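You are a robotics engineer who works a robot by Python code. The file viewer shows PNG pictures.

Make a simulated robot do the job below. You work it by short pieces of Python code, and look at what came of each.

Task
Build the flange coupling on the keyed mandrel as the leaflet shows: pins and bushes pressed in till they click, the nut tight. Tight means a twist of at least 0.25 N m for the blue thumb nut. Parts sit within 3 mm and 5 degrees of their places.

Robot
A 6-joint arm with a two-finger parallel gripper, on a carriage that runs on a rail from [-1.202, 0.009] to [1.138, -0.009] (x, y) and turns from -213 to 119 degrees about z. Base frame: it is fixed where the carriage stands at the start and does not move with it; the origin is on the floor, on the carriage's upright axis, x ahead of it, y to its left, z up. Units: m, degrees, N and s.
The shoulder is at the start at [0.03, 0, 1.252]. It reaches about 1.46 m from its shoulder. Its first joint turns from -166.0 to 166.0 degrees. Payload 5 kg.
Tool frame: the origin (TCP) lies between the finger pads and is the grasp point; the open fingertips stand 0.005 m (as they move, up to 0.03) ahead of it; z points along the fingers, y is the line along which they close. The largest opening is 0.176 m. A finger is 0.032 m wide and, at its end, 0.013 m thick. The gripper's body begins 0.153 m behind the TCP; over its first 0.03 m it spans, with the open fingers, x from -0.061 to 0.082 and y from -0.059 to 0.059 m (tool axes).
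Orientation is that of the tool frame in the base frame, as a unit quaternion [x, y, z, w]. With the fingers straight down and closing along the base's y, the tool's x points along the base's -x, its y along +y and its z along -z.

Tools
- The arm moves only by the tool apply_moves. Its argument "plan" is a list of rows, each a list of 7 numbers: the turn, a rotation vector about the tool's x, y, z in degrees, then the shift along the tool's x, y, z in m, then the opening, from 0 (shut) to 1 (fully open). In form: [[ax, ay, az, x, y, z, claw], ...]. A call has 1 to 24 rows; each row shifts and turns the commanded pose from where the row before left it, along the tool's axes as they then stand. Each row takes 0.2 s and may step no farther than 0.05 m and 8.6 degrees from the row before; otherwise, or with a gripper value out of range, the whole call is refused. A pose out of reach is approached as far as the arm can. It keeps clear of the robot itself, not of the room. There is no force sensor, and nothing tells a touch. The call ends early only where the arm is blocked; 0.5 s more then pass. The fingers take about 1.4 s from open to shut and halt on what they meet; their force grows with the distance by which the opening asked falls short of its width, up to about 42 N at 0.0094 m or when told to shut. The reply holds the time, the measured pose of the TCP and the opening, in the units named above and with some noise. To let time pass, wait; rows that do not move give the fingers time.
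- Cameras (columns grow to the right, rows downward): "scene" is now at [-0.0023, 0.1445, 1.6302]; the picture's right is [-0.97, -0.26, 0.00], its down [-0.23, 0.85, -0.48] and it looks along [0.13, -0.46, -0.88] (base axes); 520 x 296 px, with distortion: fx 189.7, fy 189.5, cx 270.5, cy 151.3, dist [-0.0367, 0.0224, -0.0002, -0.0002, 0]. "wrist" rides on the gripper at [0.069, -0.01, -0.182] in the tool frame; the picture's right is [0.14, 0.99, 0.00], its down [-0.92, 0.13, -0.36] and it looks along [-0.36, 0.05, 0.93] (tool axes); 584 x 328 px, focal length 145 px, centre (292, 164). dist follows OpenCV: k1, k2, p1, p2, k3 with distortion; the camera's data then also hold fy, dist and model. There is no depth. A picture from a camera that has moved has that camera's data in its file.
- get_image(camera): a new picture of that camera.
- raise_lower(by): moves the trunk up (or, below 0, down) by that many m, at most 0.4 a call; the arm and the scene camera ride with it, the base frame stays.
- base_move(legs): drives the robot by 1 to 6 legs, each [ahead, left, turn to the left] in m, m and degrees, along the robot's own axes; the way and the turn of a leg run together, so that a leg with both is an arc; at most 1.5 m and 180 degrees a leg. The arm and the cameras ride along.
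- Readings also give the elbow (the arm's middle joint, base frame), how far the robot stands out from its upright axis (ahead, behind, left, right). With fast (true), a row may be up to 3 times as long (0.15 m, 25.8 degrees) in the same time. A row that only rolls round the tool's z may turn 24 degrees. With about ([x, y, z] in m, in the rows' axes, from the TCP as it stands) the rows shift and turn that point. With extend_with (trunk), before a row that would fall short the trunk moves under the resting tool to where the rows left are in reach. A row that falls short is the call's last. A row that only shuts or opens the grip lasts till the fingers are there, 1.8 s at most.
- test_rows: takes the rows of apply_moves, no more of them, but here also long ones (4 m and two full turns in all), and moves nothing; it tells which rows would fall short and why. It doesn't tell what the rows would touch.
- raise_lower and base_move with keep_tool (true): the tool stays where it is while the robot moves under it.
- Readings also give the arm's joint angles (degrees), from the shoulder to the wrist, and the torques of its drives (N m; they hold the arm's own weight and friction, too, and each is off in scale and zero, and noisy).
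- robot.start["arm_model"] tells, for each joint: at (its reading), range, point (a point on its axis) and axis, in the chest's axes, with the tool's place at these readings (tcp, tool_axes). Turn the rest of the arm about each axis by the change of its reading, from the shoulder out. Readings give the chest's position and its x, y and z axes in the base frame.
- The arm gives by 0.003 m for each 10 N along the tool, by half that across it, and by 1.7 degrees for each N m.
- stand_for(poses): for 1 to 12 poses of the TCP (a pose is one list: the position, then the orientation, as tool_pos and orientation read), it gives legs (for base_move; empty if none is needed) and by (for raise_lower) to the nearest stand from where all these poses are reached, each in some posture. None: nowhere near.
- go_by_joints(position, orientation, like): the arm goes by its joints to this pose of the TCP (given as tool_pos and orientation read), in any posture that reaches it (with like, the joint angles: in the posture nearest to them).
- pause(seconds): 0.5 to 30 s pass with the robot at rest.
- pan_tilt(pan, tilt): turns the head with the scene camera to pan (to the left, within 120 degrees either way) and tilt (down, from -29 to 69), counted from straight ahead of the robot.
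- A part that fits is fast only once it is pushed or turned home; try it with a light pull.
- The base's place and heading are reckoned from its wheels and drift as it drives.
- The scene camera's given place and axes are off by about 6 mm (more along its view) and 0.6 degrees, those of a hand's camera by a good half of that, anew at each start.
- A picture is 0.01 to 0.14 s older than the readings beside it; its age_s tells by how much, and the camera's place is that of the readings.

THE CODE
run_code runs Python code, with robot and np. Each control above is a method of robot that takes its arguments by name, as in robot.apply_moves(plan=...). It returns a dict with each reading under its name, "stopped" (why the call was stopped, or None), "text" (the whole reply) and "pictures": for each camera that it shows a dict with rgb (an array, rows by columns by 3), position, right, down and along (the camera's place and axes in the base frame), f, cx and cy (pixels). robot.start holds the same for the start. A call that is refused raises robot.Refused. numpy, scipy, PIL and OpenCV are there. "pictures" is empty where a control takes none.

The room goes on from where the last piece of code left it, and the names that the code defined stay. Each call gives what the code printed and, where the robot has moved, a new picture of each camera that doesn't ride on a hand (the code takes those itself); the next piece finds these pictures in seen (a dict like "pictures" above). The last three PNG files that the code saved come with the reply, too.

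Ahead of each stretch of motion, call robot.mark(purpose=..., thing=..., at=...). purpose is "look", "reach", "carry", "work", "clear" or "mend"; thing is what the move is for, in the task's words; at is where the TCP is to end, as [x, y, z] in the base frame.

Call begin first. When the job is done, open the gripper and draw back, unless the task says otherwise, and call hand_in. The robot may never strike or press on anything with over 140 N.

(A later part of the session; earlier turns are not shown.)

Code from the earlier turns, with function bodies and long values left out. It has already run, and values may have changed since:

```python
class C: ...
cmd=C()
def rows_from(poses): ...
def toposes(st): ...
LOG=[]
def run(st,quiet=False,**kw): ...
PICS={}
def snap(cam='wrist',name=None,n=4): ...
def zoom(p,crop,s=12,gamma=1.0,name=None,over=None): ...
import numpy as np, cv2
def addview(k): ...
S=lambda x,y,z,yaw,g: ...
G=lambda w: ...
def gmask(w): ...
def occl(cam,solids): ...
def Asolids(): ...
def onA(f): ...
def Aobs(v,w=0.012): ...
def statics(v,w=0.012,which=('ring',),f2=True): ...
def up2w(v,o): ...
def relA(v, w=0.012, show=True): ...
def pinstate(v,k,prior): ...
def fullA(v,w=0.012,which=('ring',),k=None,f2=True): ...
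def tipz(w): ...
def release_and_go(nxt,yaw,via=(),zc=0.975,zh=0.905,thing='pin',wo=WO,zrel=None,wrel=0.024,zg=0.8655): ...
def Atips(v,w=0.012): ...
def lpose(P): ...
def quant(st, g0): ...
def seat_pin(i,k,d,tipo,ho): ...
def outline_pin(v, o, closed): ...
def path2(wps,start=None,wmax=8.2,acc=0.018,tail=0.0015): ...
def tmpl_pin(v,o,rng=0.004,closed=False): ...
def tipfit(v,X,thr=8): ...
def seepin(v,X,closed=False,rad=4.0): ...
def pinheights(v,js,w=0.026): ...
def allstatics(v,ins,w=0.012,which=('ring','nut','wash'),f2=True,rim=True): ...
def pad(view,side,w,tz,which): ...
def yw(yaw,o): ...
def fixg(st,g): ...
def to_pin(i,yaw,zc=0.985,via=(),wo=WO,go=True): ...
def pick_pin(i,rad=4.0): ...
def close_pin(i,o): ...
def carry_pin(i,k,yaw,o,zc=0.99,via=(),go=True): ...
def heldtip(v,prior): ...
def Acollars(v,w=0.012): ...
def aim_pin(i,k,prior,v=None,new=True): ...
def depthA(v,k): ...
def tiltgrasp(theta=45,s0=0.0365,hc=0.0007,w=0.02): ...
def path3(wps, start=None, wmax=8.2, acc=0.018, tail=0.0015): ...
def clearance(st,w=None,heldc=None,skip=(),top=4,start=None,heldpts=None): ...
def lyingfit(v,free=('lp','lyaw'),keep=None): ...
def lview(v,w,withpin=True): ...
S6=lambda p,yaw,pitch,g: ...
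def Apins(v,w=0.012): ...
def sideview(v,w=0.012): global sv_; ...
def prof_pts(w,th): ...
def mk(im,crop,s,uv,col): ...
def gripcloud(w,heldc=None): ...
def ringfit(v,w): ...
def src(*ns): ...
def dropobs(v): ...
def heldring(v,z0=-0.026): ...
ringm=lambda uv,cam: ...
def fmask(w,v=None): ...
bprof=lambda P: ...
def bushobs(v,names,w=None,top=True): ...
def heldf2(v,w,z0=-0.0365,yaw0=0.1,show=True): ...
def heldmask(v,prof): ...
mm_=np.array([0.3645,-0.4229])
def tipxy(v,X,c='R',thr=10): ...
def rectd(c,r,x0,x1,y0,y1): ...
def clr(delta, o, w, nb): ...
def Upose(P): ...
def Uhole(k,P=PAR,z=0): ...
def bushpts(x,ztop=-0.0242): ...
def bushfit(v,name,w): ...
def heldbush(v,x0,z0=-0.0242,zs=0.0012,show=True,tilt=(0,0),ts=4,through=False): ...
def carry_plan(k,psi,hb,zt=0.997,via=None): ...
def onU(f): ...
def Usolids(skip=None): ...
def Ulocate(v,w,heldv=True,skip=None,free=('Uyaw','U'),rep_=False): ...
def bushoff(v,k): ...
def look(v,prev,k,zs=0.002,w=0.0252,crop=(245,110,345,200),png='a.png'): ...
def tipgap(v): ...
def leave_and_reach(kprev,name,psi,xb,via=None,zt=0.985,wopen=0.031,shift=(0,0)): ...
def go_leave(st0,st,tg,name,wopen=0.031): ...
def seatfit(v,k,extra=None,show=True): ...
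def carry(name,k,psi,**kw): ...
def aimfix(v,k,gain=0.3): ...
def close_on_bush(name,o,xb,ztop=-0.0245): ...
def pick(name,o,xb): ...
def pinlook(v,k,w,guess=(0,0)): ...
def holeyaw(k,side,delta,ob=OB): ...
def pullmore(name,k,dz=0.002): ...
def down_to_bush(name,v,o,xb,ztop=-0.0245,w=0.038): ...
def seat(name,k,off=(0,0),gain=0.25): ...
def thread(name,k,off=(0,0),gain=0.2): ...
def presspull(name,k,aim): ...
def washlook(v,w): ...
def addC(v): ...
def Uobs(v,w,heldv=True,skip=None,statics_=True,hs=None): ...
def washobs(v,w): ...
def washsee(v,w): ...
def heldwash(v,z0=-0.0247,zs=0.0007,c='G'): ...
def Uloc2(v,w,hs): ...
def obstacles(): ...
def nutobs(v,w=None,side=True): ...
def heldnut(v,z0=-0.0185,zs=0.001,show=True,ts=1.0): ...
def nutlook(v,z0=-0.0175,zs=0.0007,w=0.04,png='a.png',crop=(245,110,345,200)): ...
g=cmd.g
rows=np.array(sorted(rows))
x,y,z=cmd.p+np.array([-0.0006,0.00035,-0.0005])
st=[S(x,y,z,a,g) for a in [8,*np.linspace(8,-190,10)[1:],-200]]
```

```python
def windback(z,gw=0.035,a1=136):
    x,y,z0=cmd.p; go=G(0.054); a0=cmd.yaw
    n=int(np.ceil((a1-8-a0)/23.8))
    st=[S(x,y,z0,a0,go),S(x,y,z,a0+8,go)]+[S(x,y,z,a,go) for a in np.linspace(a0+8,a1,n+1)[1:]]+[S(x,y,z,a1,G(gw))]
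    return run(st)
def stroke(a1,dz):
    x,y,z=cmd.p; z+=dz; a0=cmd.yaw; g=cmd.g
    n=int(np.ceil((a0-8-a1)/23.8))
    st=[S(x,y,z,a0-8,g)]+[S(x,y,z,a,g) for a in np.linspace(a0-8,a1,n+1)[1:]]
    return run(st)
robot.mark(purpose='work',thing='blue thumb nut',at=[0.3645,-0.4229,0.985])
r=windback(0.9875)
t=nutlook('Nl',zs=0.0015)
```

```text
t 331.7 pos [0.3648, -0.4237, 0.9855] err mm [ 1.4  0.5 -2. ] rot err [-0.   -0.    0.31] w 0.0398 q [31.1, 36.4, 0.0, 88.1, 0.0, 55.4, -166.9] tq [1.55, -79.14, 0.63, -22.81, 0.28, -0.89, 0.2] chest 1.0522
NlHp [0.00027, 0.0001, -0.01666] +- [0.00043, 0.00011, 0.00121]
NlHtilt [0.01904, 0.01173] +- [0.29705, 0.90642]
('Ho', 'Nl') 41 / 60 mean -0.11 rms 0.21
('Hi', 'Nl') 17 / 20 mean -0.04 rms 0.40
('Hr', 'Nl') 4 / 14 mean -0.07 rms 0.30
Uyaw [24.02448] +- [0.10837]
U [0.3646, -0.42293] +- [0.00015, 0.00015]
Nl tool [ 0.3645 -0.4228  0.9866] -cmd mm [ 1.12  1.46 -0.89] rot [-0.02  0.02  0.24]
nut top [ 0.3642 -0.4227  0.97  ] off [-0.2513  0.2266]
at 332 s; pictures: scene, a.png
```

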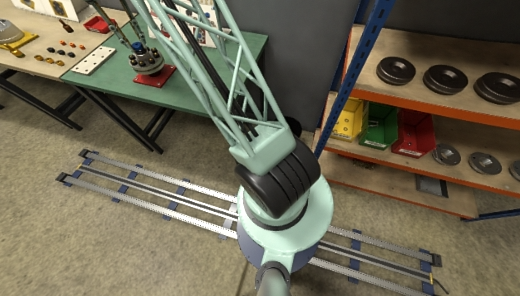

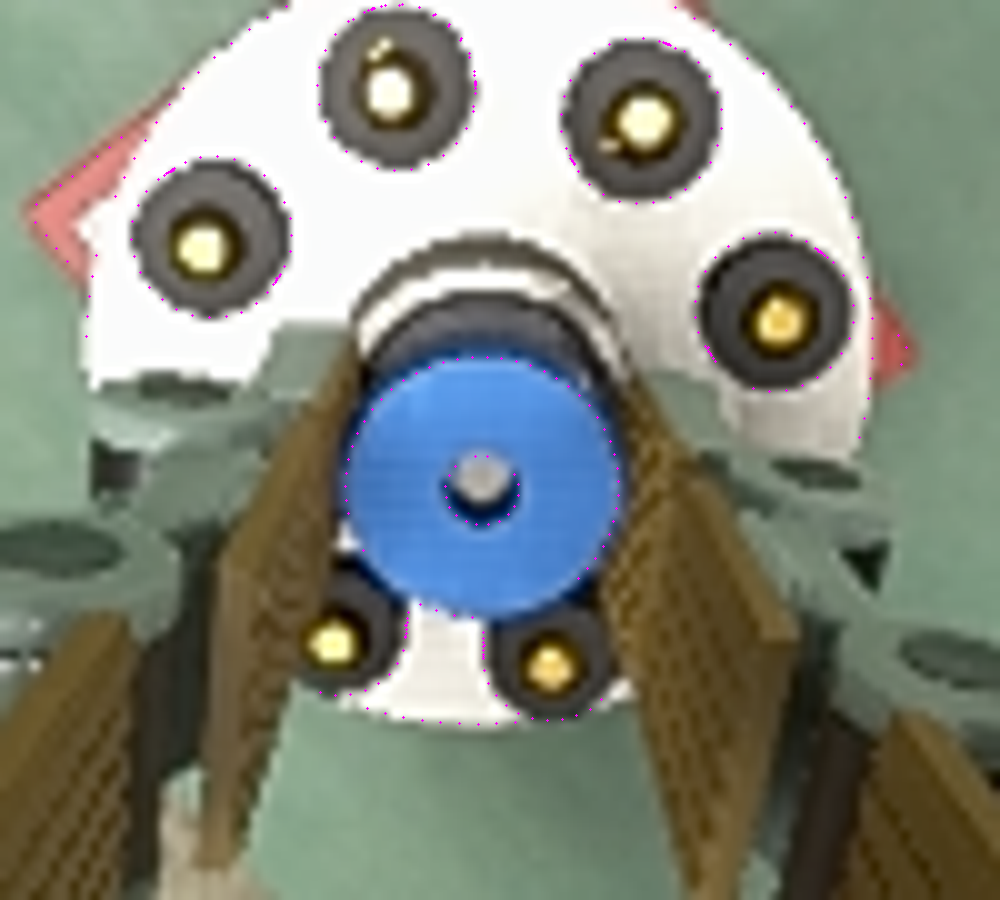

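```python
r=stroke(-200,-0.0015)
t=nutlook('Nm',z0=-0.0168)
```

```text
t 336.1 pos [0.3634, -0.4243, 0.9839] err mm [-0.  -0.  -2.1] rot err [-0.02 -0.11  0.08] w 0.0398 q [31.1, 36.5, 0.0, 88.2, 0.2, 55.3, 169.1] tq [2.0, -79.71, -0.07, -23.48, -0.02, -1.11, 0.22] chest 1.0522
NmHp [0.00033, 4e-05, -0.01659] +- [0.00026, 9e-05, 0.00066]
NmHtilt [0.02636, 0.14446] +- [0.29538, 0.90875]
('Ho', 'Nm') 40 / 60 mean -0.10 rms 0.25
('Hi', 'Nm') 17 / 20 mean -0.05 rms 0.32
('Hr', 'Nm') 8 / 14 mean -0.06 rms 0.14
Uyaw [24.12132] +- [0.10535]
U [0.36456, -0.42296] +- [0.00015, 0.00016]
Nm tool [ 0.3643 -0.4227  0.9848] -cmd mm [ 0.88  1.57 -1.2 ] rot [-0.02 -0.14  0.07]
nut top [ 0.364  -0.4226  0.9682] off [-0.4957  0.2869]
at 336 s; pictures: scene, a.png
```

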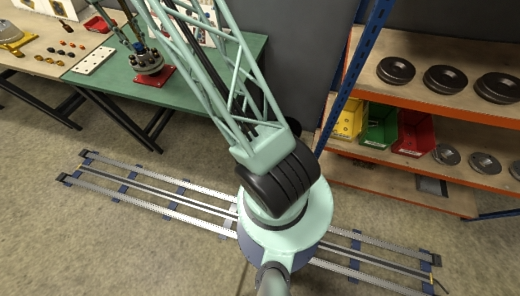

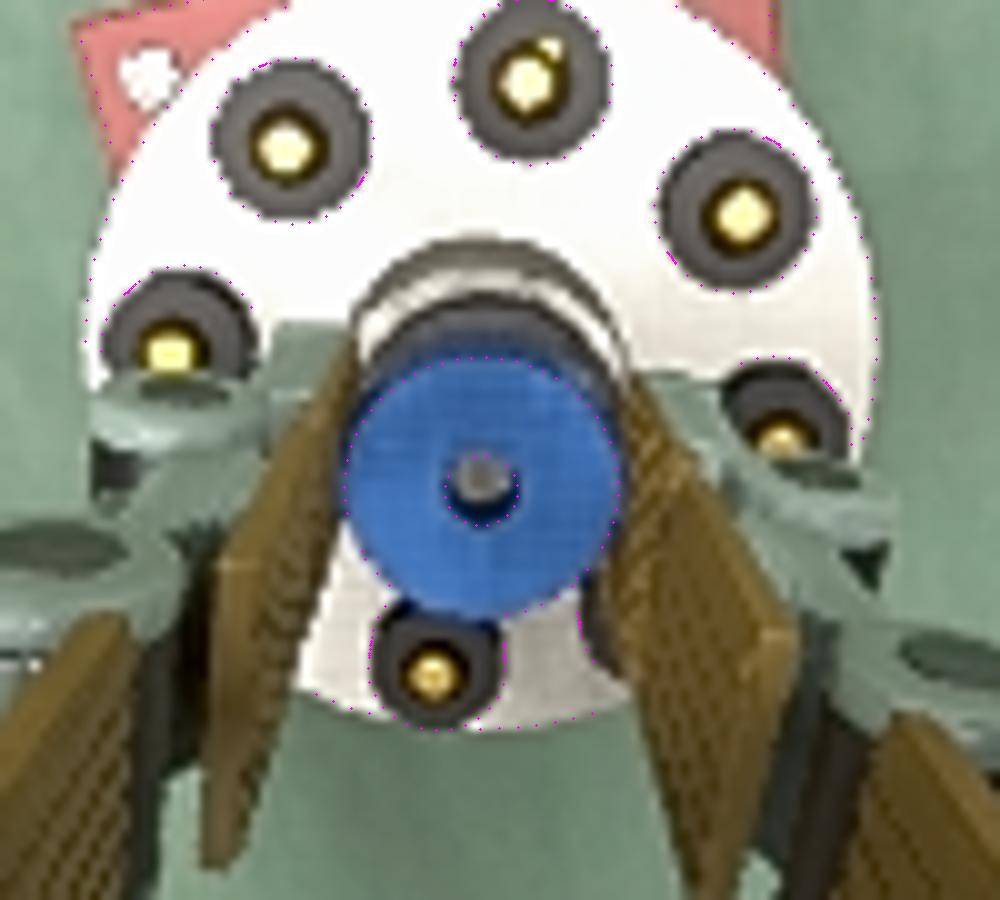

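```python
r=windback(0.9860)
r=stroke(-200,-0.0016)
t=nutlook('Nn',z0=-0.0168)
```

```text
t 341.8 pos [0.3632, -0.4242, 0.9838] err mm [-0.2  0.  -2.2] rot err [ 0.11 -0.04  0.1 ] w 0.0398 q [31.1, 36.5, 0.0, 88.2, 0.1, 55.3, -166.8] tq [-0.08, -80.01, 0.42, -23.77, 0.62, -1.1, 0.16] chest 1.0522
t 346.2 pos [0.3656, -0.4229, 0.9827] err mm [ 2.2  1.4 -1.7] rot err [ 0.02  0.11 -0.04] w 0.0398 q [31.0, 36.7, 0.0, 88.1, 0.0, 55.4, 169.4] tq [1.2, -79.9, 0.87, -24.81, 0.01, -2.95, 0.19] chest 1.0522
NnHp [0.0001, 0.00015, -0.0167] +- [0.00027, 0.0001, 0.00066]
NnHtilt [0.03118, 0.30468] +- [0.29647, 0.90837]
('Ho', 'Nn') 38 / 60 mean -0.08 rms 0.29
('Hi', 'Nn') 17 / 20 mean -0.09 rms 0.41
('Hr', 'Nn') 8 / 14 mean -0.03 rms 0.15
Uyaw [24.06842] +- [0.10565]
U [0.36457, -0.42292] +- [0.00015, 0.00016]
Nn tool [ 0.3642 -0.4227  0.9831] -cmd mm [ 0.77  1.55 -1.28] rot [ 0.01  0.13 -0.08]
nut top [ 0.364  -0.4228  0.9664] off [-0.5118  0.0979]
at 346 s; pictures: scene, a.png
```

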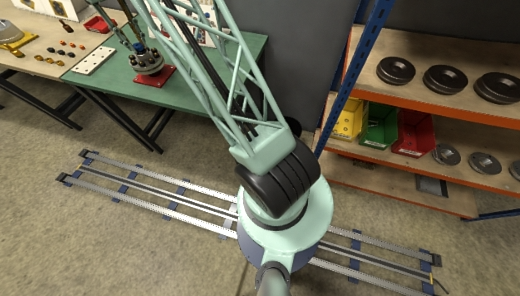

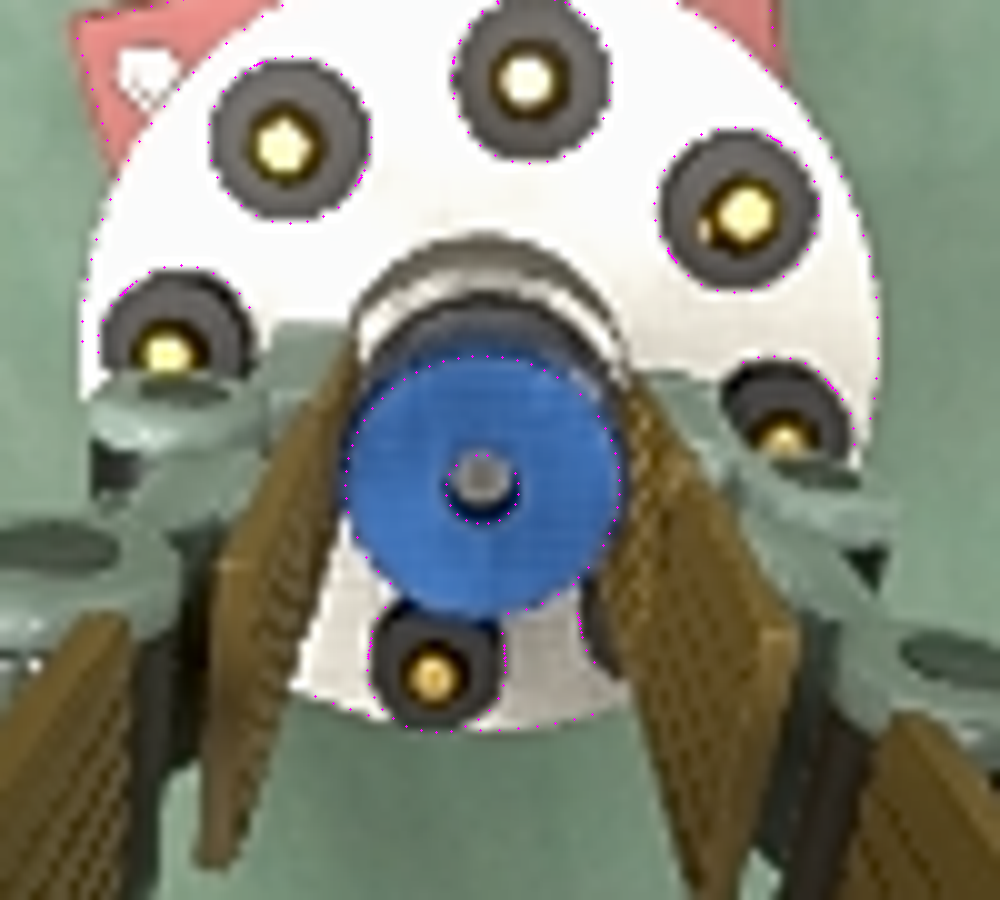

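```python
r=windback(0.9844)
for a in [52,-32,-116,-200]:
    r=stroke(a,-0.00045)
    if r['joint torques'][6]>0.42 or r['stopped']: break
t=nutlook('No',z0=-0.0168)
```

```text
t 351.7 pos [0.3659, -0.4232, 0.9827] err mm [ 2.5  1.  -1.7] rot err [-0.09 -0.21  0.06] w 0.0398 q [31.1, 36.5, 0.0, 88.4, 0.0, 54.9, -166.9] tq [0.06, -78.87, 0.25, -23.91, 0.5, -1.02, 0.29] chest 1.0522
t 353.2 pos [0.3653, -0.4233, 0.9822] err mm [ 1.9  1.  -1.8] rot err [0.11 0.31 0.05] w 0.0398 q [31.1, 36.7, 0.0, 88.1, -0.1, 55.4, -82.6] tq [1.56, -77.89, 0.29, -25.41, 0.11, -3.22, 0.2] chest 1.0522
t 354.6 pos [0.3642, -0.4225, 0.9828] err mm [ 0.8  1.8 -0.7] rot err [0.17 0.19 0.06] w 0.0398 q [31.1, 36.7, 0.0, 88.3, 0.1, 55.2, 1.2] tq [3.08, -81.4, -0.18, -24.46, 0.04, -2.71, 0.24] chest 1.0522
t 356.1 pos [0.3638, -0.4224, 0.9811] err mm [ 0.4  1.9 -2. ] rot err [-0.06  0.1   0.01] w 0.0398 q [31.0, 36.7, 0.0, 88.3, 0.0, 55.1, 85.4] tq [4.9, -79.69, -0.02, -26.1, -1.38, -3.29, 0.09] chest 1.0522
t 357.5 pos [0.3656, -0.422, 0.9802] err mm [ 2.2  2.3 -2.4] rot err [ 0.09 -0.13 -0.04] w 0.0398 q [31.1, 36.7, 0.0, 88.4, 0.2, 54.9, 169.2] tq [3.71, -78.74, 1.5, -23.46, -0.93, -0.91, 0.19] chest 1.0522
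NoHp [0.00064, 3e-05, -0.01652] +- [0.00026, 0.0001, 0.00066]
NoHtilt [0.02086, -0.24685] +- [0.29618, 0.90758]
('Ho', 'No') 39 / 60 mean -0.15 rms 0.25
('Hi', 'No') 16 / 20 mean -0.31 rms 0.40
('Hr', 'No') 8 / 14 mean -0.10 rms 0.20
Uyaw [24.07827] +- [0.10635]
U [0.36457, -0.42292] +- [0.00015, 0.00016]
No tool [ 0.3644 -0.4228  0.981 ] -cmd mm [ 1.05  1.41 -1.58] rot [ 0.09 -0.14 -0.01]
nut top [ 0.3639 -0.4226  0.9645] off [-0.6231  0.2743]
at 357 s; pictures: scene, a.png
```

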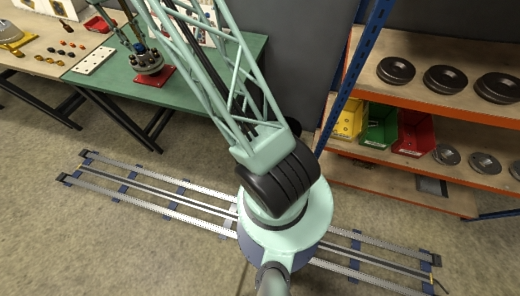

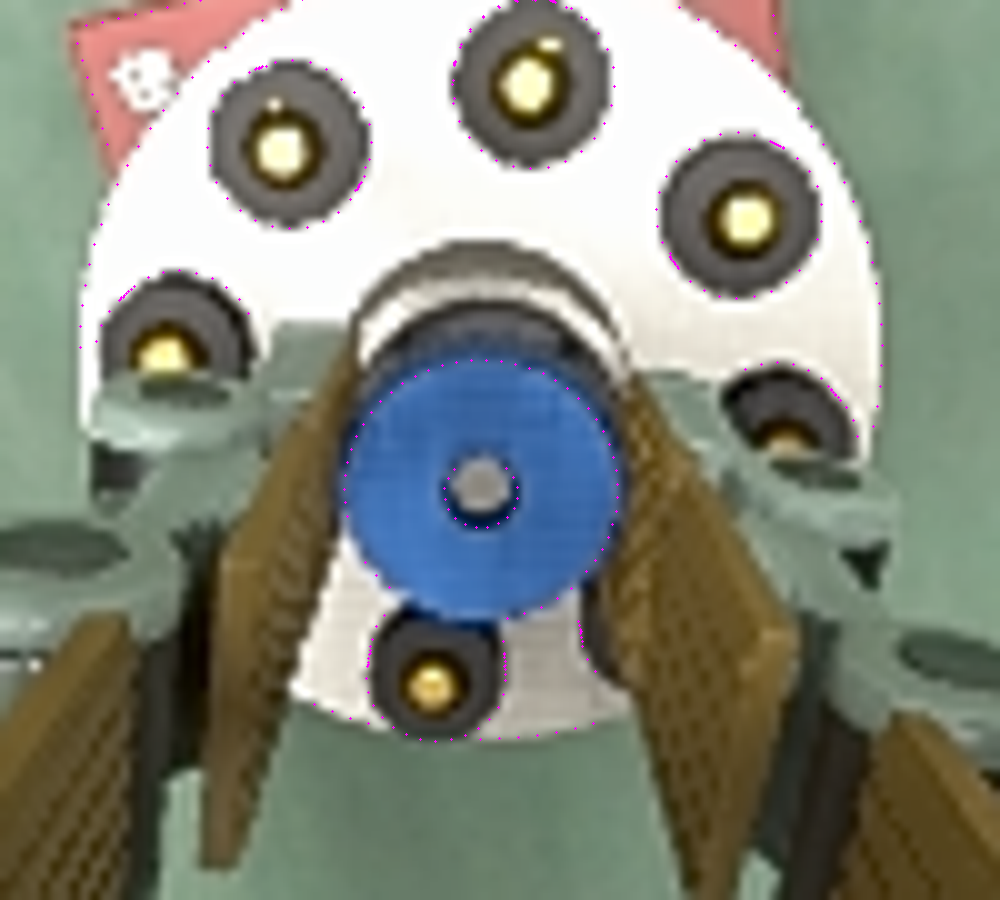

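```python
r=windback(0.9826,gw=0.034)
for a in [104,72,40,8,-24,-56]:
    r=stroke(a,-0.00018)
    if r['joint torques'][6]>0.42 or r['stopped']: break
t=nutlook('Np',z0=-0.0168)
```

```text
t 363.0 pos [0.3655, -0.4221, 0.9801] err mm [ 2.1  2.2 -2.5] rot err [-0.04 -0.11  0.1 ] w 0.0398 q [31.1, 36.7, 0.0, 88.3, 0.0, 55.0, -167.0] tq [2.9, -78.82, -1.37, -23.39, -0.54, -0.37, 0.14] chest 1.0522
t 364.0 pos [0.3653, -0.4222, 0.98] err mm [ 1.9  2.  -2.4] rot err [-0.   -0.    0.29] w 0.0398 q [31.1, 36.7, 0.0, 88.4, 0.0, 54.9, -135.0] tq [-0.02, -79.35, 0.34, -23.69, 0.16, -1.08, 0.19] chest 1.0522
t 365.0 pos [0.3651, -0.4222, 0.9798] err mm [ 1.7  2.  -2.4] rot err [0.   0.   0.34] w 0.0398 q [31.1, 36.7, 0.0, 88.4, 0.1, 55.0, -103.1] tq [2.91, -79.14, -0.65, -25.22, -0.49, -1.82, 0.06] chest 1.0522
t 365.9 pos [0.3646, -0.4237, 0.9801] err mm [ 1.2  0.5 -2. ] rot err [ 0.19 -0.18  0.13] w 0.0398 q [31.1, 36.7, 0.0, 88.4, 0.1, 54.9, -71.0] tq [1.67, -80.64, 0.62, -24.01, 0.11, -2.26, 0.34] chest 1.0522
t 367.0 pos [0.3645, -0.4235, 0.98] err mm [ 1.1  0.8 -1.9] rot err [0.   0.   0.38] w 0.0398 q [31.1, 36.7, 0.0, 88.5, 0.0, 54.9, -39.2] tq [2.73, -79.5, -0.11, -24.17, -0.15, -2.17, 0.51] chest 1.0522
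NpHp [0.00061, 6e-05, -0.01652] +- [0.00027, 0.00011, 0.00066]
NpHtilt [0.04684, 0.03093] +- [0.29705, 0.91914]
('Ho', 'Np') 38 / 60 mean -0.16 rms 0.32
('Hi', 'Np') 13 / 20 mean -0.48 rms 0.53
('Hr', 'Np') 7 / 14 mean 0.13 rms 0.39
Uyaw [23.9678] +- [0.10174]
U [0.36445, -0.42293] +- [0.00015, 0.00015]
Np tool [ 0.3646 -0.4228  0.9805] -cmd mm [ 1.16  1.43 -1.34] rot [0.   0.02 0.48]
nut top [ 0.3652 -0.4227  0.964 ] off [0.6532 0.2263]
at 367 s; pictures: scene, a.png
```

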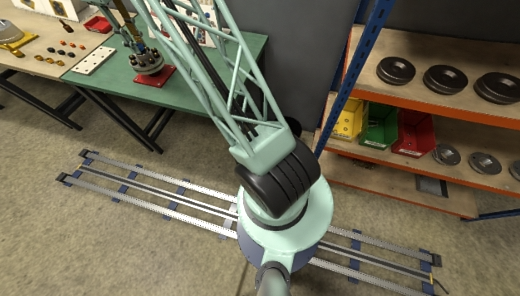

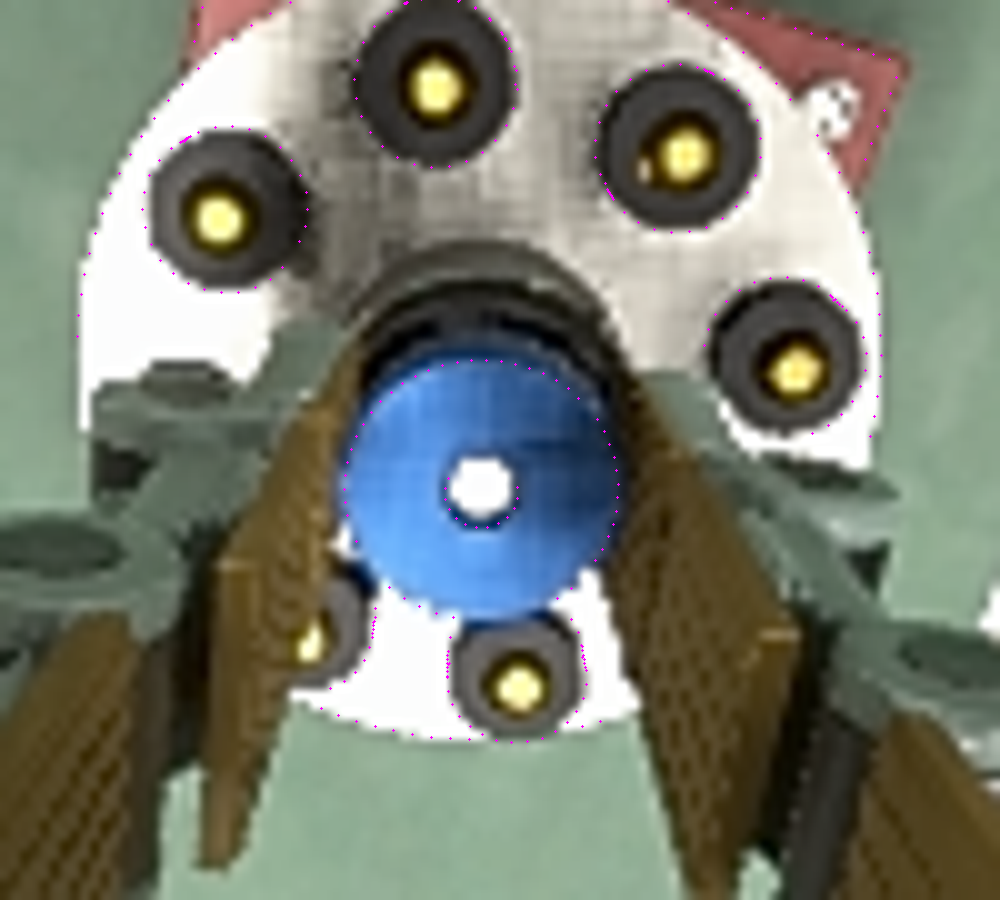

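```python
q=robot.get_image(camera='wrist'); print([k for k in q])
def tq7(n=10):
    a=[];b=[]
    for i in range(n):
        q=robot.get_image(camera='wrist')
        if 'joint torques' not in q: return None
        a.append(q['joint torques'][6]); b.append(q['joint angles'][6])
    return np.mean(a),np.std(a),np.mean(b),q.get('clock')
print(tq7())
base=[r['joint torques'][6] for p,R,gg,r in LOG[:-3] if 'joint torques' in r]; print(np.mean(base),np.median(base),np.std(base))
```

```text
['stopped', 'text', 'taken', 'pictures']
None
0.23530232558139536 0.24 0.09327517052491588
at 367 s; pictures: none, as the robot has not moved
```

```python
x,y,z=cmd.p; g=cmd.g
for a in [-4,-16,-28,-40]:
    r=run([S(x,y,z,a,g)])
    if r['joint torques'][6]>0.74 or r['stopped']: break
t=nutlook('Nq',z0=-0.0168)
```

```text
t 367.6 pos [0.3647, -0.4234, 0.9799] err mm [ 1.3  0.9 -2. ] rot err [-0.11  0.12  0.45] w 0.0398 q [31.0, 36.8, 0.0, 88.2, -0.1, 55.2, -27.1] tq [1.92, -80.13, -0.24, -25.76, 0.47, -3.24, 0.35] chest 1.0522
t 368.1 pos [0.3648, -0.4234, 0.9799] err mm [ 1.4  0.9 -2. ] rot err [0.02 0.11 0.49] w 0.0402 q [31.1, 36.7, 0.0, 88.3, 0.1, 55.1, -15.3] tq [1.51, -81.39, 0.31, -23.17, 0.36, -1.78, 0.42] chest 1.0522
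t 368.7 pos [0.3648, -0.4234, 0.9798] err mm [ 1.4  0.9 -2.1] rot err [ 0.11 -0.03  0.71] w 0.0393 q [31.1, 36.7, 0.0, 88.4, 0.1, 55.0, -3.4] tq [1.27, -79.68, -0.43, -23.88, 0.59, -0.77, 0.41] chest 1.0522
t 369.8 pos [0.3649, -0.4234, 0.9798] err mm [ 1.5  0.9 -2.1] rot err [0.15 0.07 0.85] w 0.0398 q [31.1, 36.7, 0.0, 88.3, 0.1, 55.1, 8.4] tq [2.83, -85.71, -0.12, -27.56, 0.11, -2.09, 0.53] chest 1.0522
NqHp [0.0004, 7e-05, -0.01655] +- [0.00026, 0.0001, 0.00066]
NqHtilt [-0.01388, 0.02861] +- [0.29646, 0.91102]
('Ho', 'Nq') 39 / 60 mean -0.15 rms 0.28
('Hi', 'Nq') 14 / 20 mean -0.43 rms 0.52
('Hr', 'Nq') 7 / 14 mean 0.13 rms 0.30
Uyaw [23.58576] +- [0.10663]
U [0.36441, -0.42281] +- [0.00015, 0.00015]
Nq tool [ 0.3647 -0.423   0.9806] -cmd mm [ 1.34  1.2  -1.25] rot [0.13 0.13 0.86]
nut top [ 0.365  -0.4232  0.9641] off [ 0.547  -0.3091]
at 370 s; pictures: scene, a.png
```

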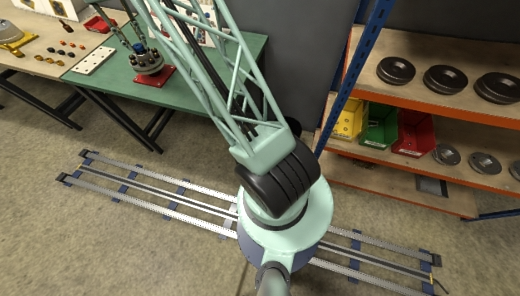

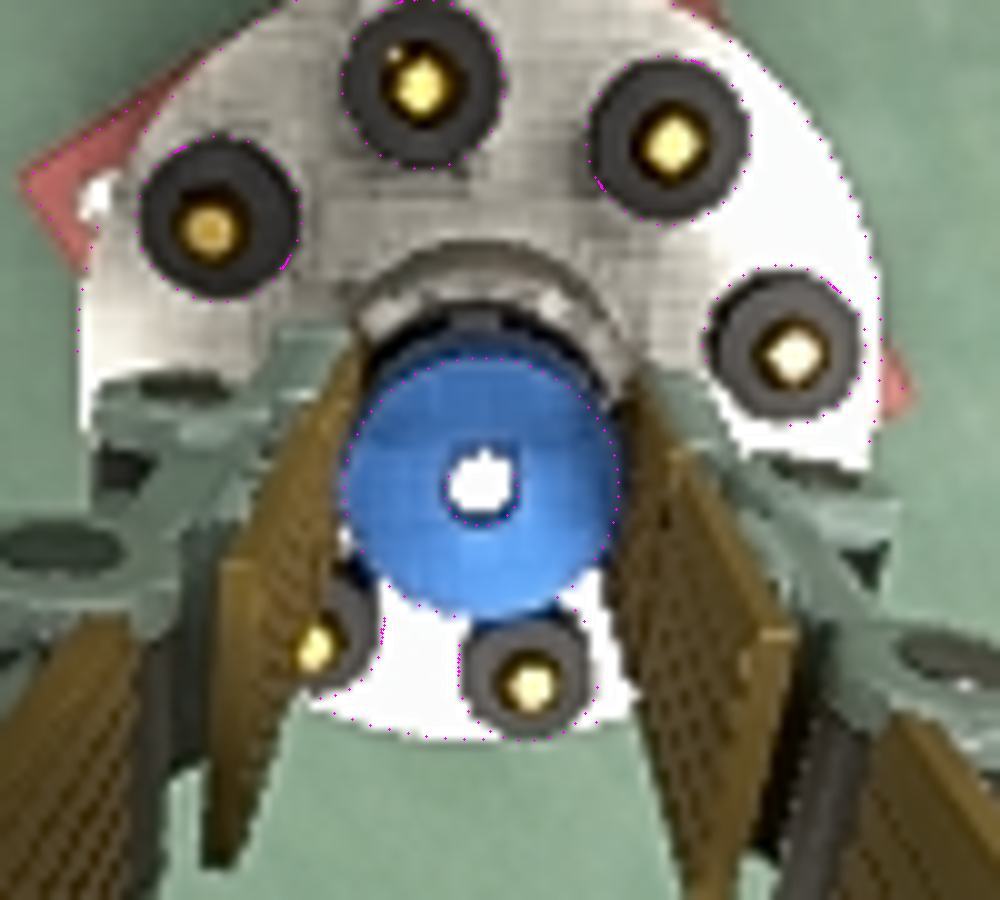

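```python
x,y,z=cmd.p; g=G(0.029); z-=0.0006
r=run([S(x,y,z,-44,g),S(x,y,z,-50,g),S(x,y,z,-56,g)])
if r['joint torques'][6]<0.74 and not r['stopped']:
    r=run([S(x,y,z,-64,g),S(x,y,z,-72,g)])
t=nutlook('Nr',z0=-0.0168)
```

```text
t 370.8 pos [0.365, -0.4235, 0.9798] err mm [ 1.6  0.8 -1.5] rot err [0.16 0.05 1.33] w 0.0398 q [31.1, 36.8, 0.0, 88.3, 0.1, 55.1, 23.9] tq [2.09, -83.53, -0.09, -25.23, 0.45, -1.32, 0.76] chest 1.0522
NrHp [0.00012, 7e-05, -0.01678] +- [0.00026, 0.0001, 0.00066]
NrHtilt [0.02614, -0.08872] +- [0.29714, 0.908]
('Ho', 'Nr') 40 / 60 mean 0.03 rms 0.34
('Hi', 'Nr') 15 / 20 mean -0.50 rms 0.56
('Hr', 'Nr') 8 / 14 mean 0.04 rms 0.37
Uyaw [23.40416] +- [0.1125]
U [0.36443, -0.42283] +- [0.00015, 0.00015]
Nr tool [ 0.3648 -0.4234  0.9802] -cmd mm [ 1.36  0.87 -1.04] rot [0.21 0.09 1.37]
nut top [ 0.3649 -0.4234  0.9635] off [ 0.3532 -0.4767]
at 371 s; pictures: scene, a.png
```

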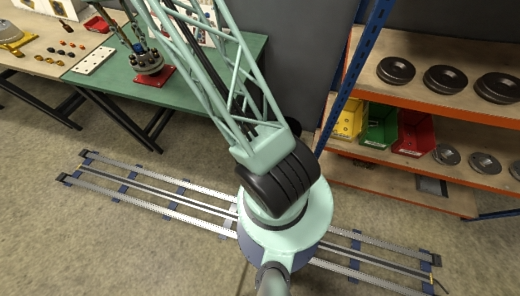

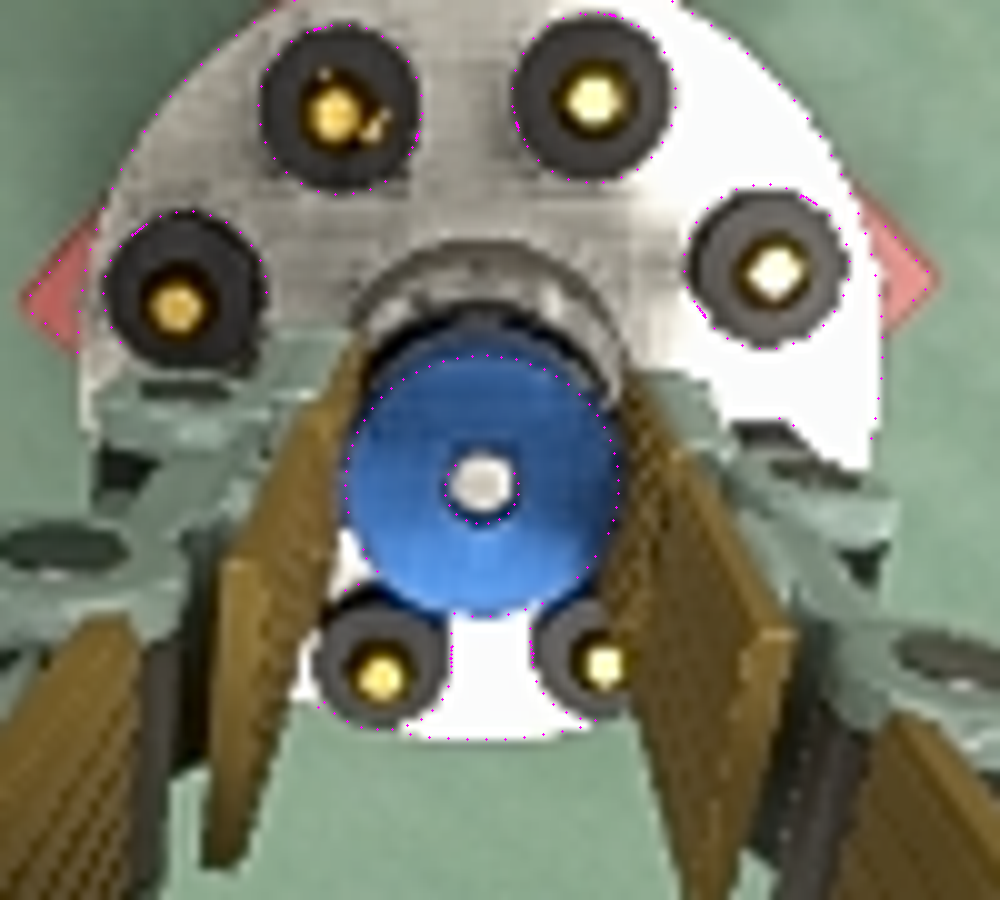

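```python
x,y,z=cmd.p; go=G(0.075)
end=[x-0.56*0.13,y+0.83*0.13,1.07]
robot.mark(purpose='clear',thing='blue thumb nut',at=end)
st=[S(x,y,z,-56,go)]+fixg(path2([(x,y,1.045,-56,go,0.03,0.02),(*end,-56,go,0.045,0)],start=S(x,y,z,-56,go)),go)
print(np.round(np.array(st)[:,:4],4))
r=run(st)
snap('wrist','Fin',10); addview('Fin')
zoom(PICS['Fin'],(225,40,365,180),7,0.8,'a.png',None)
snap('scene','FinS',10)
zoom(PICS['FinS'],(60,0,220,110),6,0.8,'b.png',None)
zoom(PICS['Fin'],(0,0,584,328),2,0.8,'c.png',None)
```

```text
[[  0.3634  -0.4242   0.9813 -56.    ]
 [  0.3634  -0.4242   0.996  -56.    ]
 [  0.3634  -0.4242   1.0224 -56.    ]
 [  0.3548  -0.4115   1.0477 -56.    ]
 [  0.3324  -0.3783   1.0556 -56.    ]
 [  0.311   -0.3465   1.063  -56.    ]
 [  0.2967  -0.3254   1.0679 -56.    ]
 [  0.2914  -0.3176   1.0697 -56.    ]
 [  0.2906  -0.3164   1.07   -56.    ]]
t 374.2 pos [0.291, -0.3158, 1.0666] err mm [ 0.4  0.5 -3.4] rot err [0.   0.   0.31] w 0.0749 q [26.7, 23.9, 0.0, 100.4, 0.0, 55.7, 29.3] tq [0.7, -64.09, -0.09, -23.32, 0.4, -0.91, 0.14] chest 1.0522
at 374 s; pictures: scene, a.png, b.png, c.png
```

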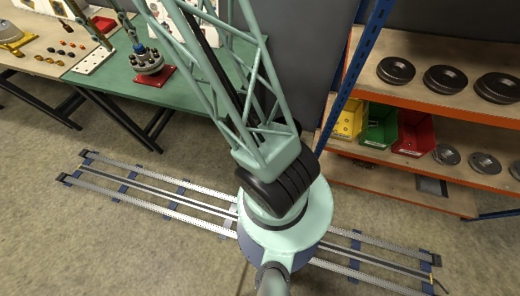

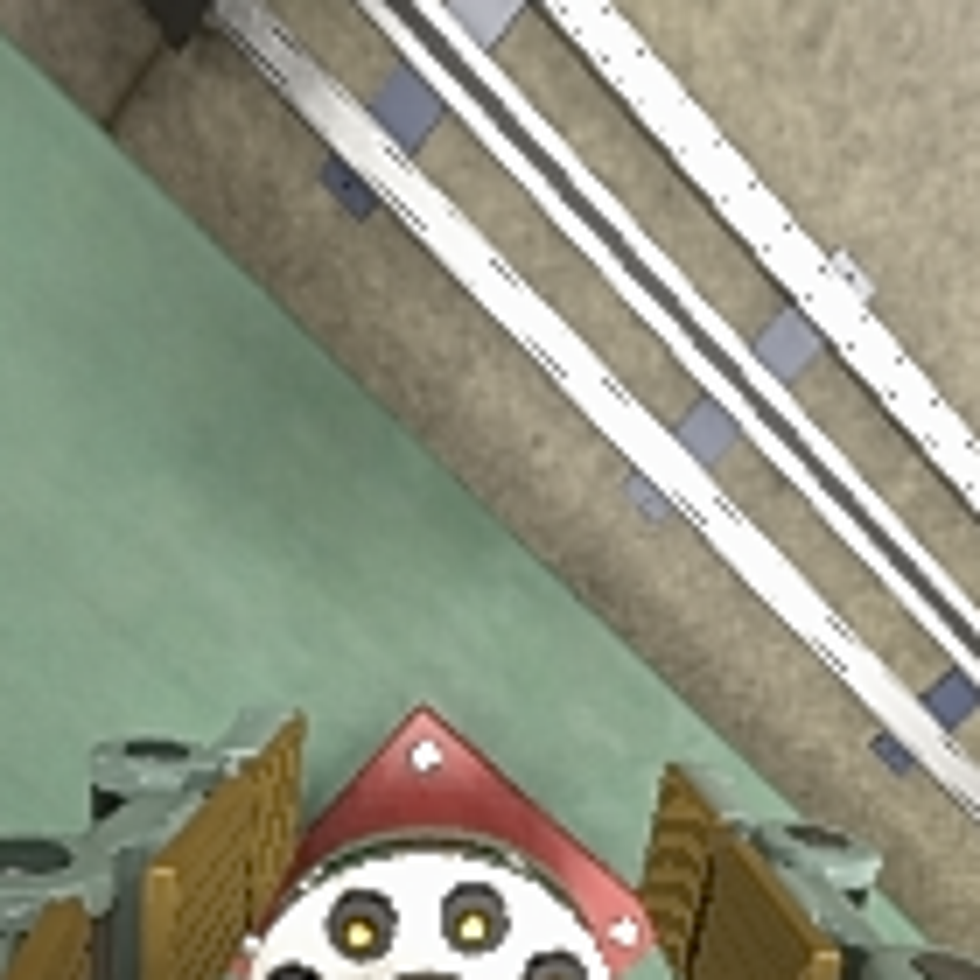

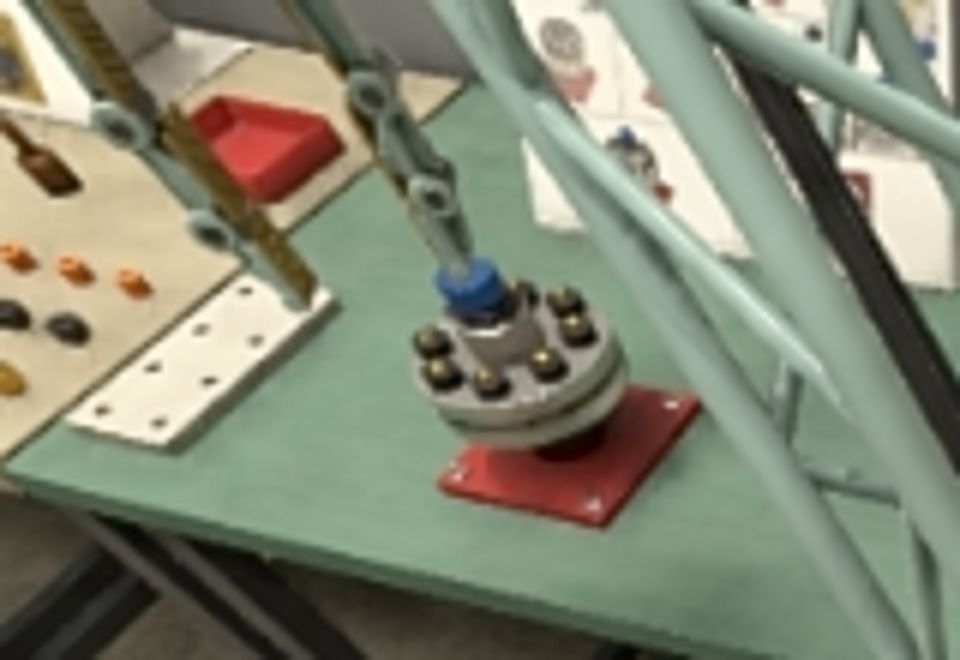

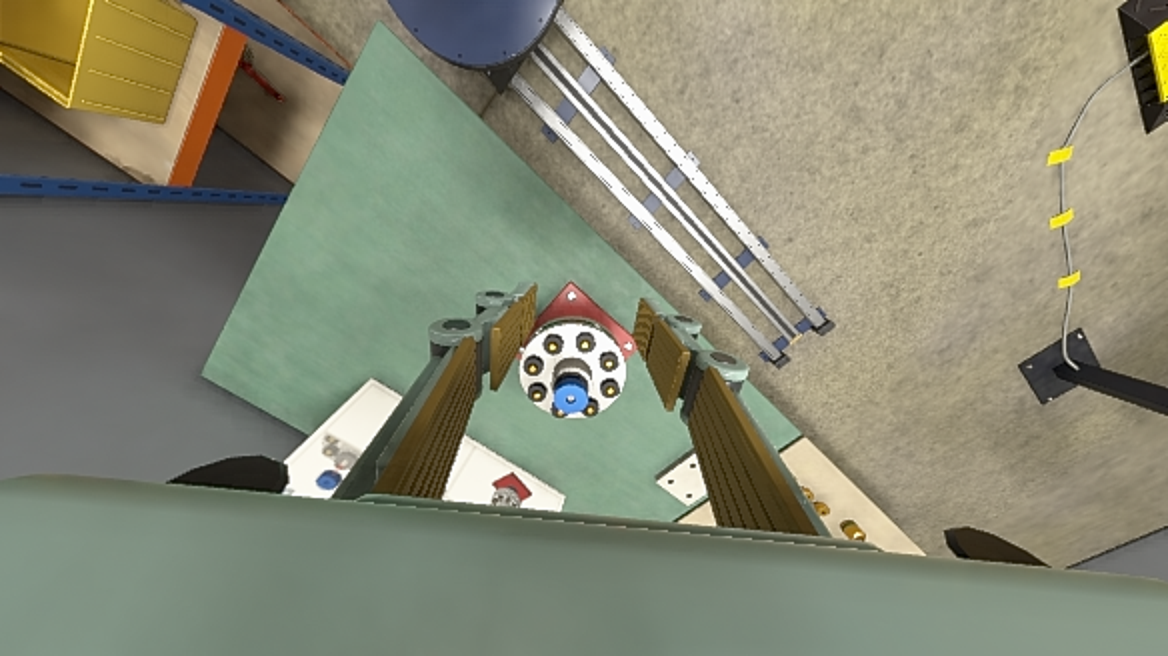

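```python
zoom(PICS['Fin'],(245,140,330,220),12,0.8,'a.png',None)
zoom(PICS['FinS'],(120,30,185,95),14,0.8,'b.png',None)
```

```text
at 374 s; pictures: a.png, b.png
```

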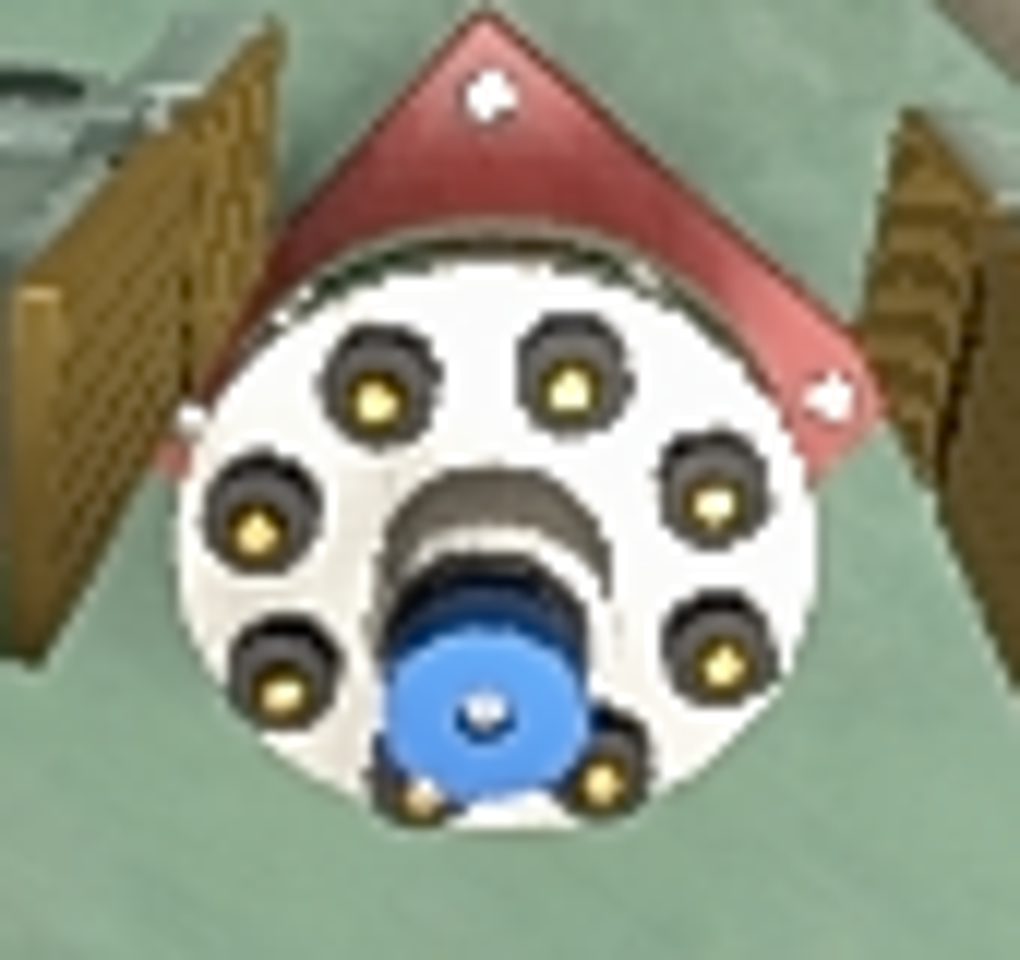

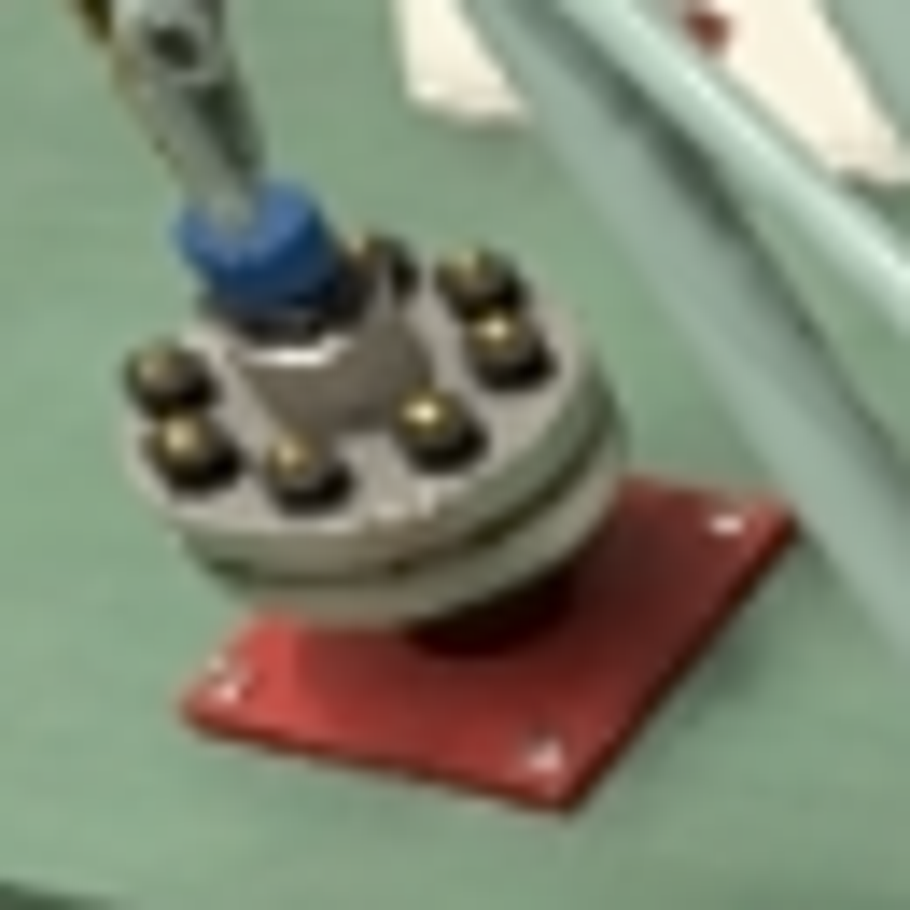

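Request:
hand_in()

```text
Handed in.
```

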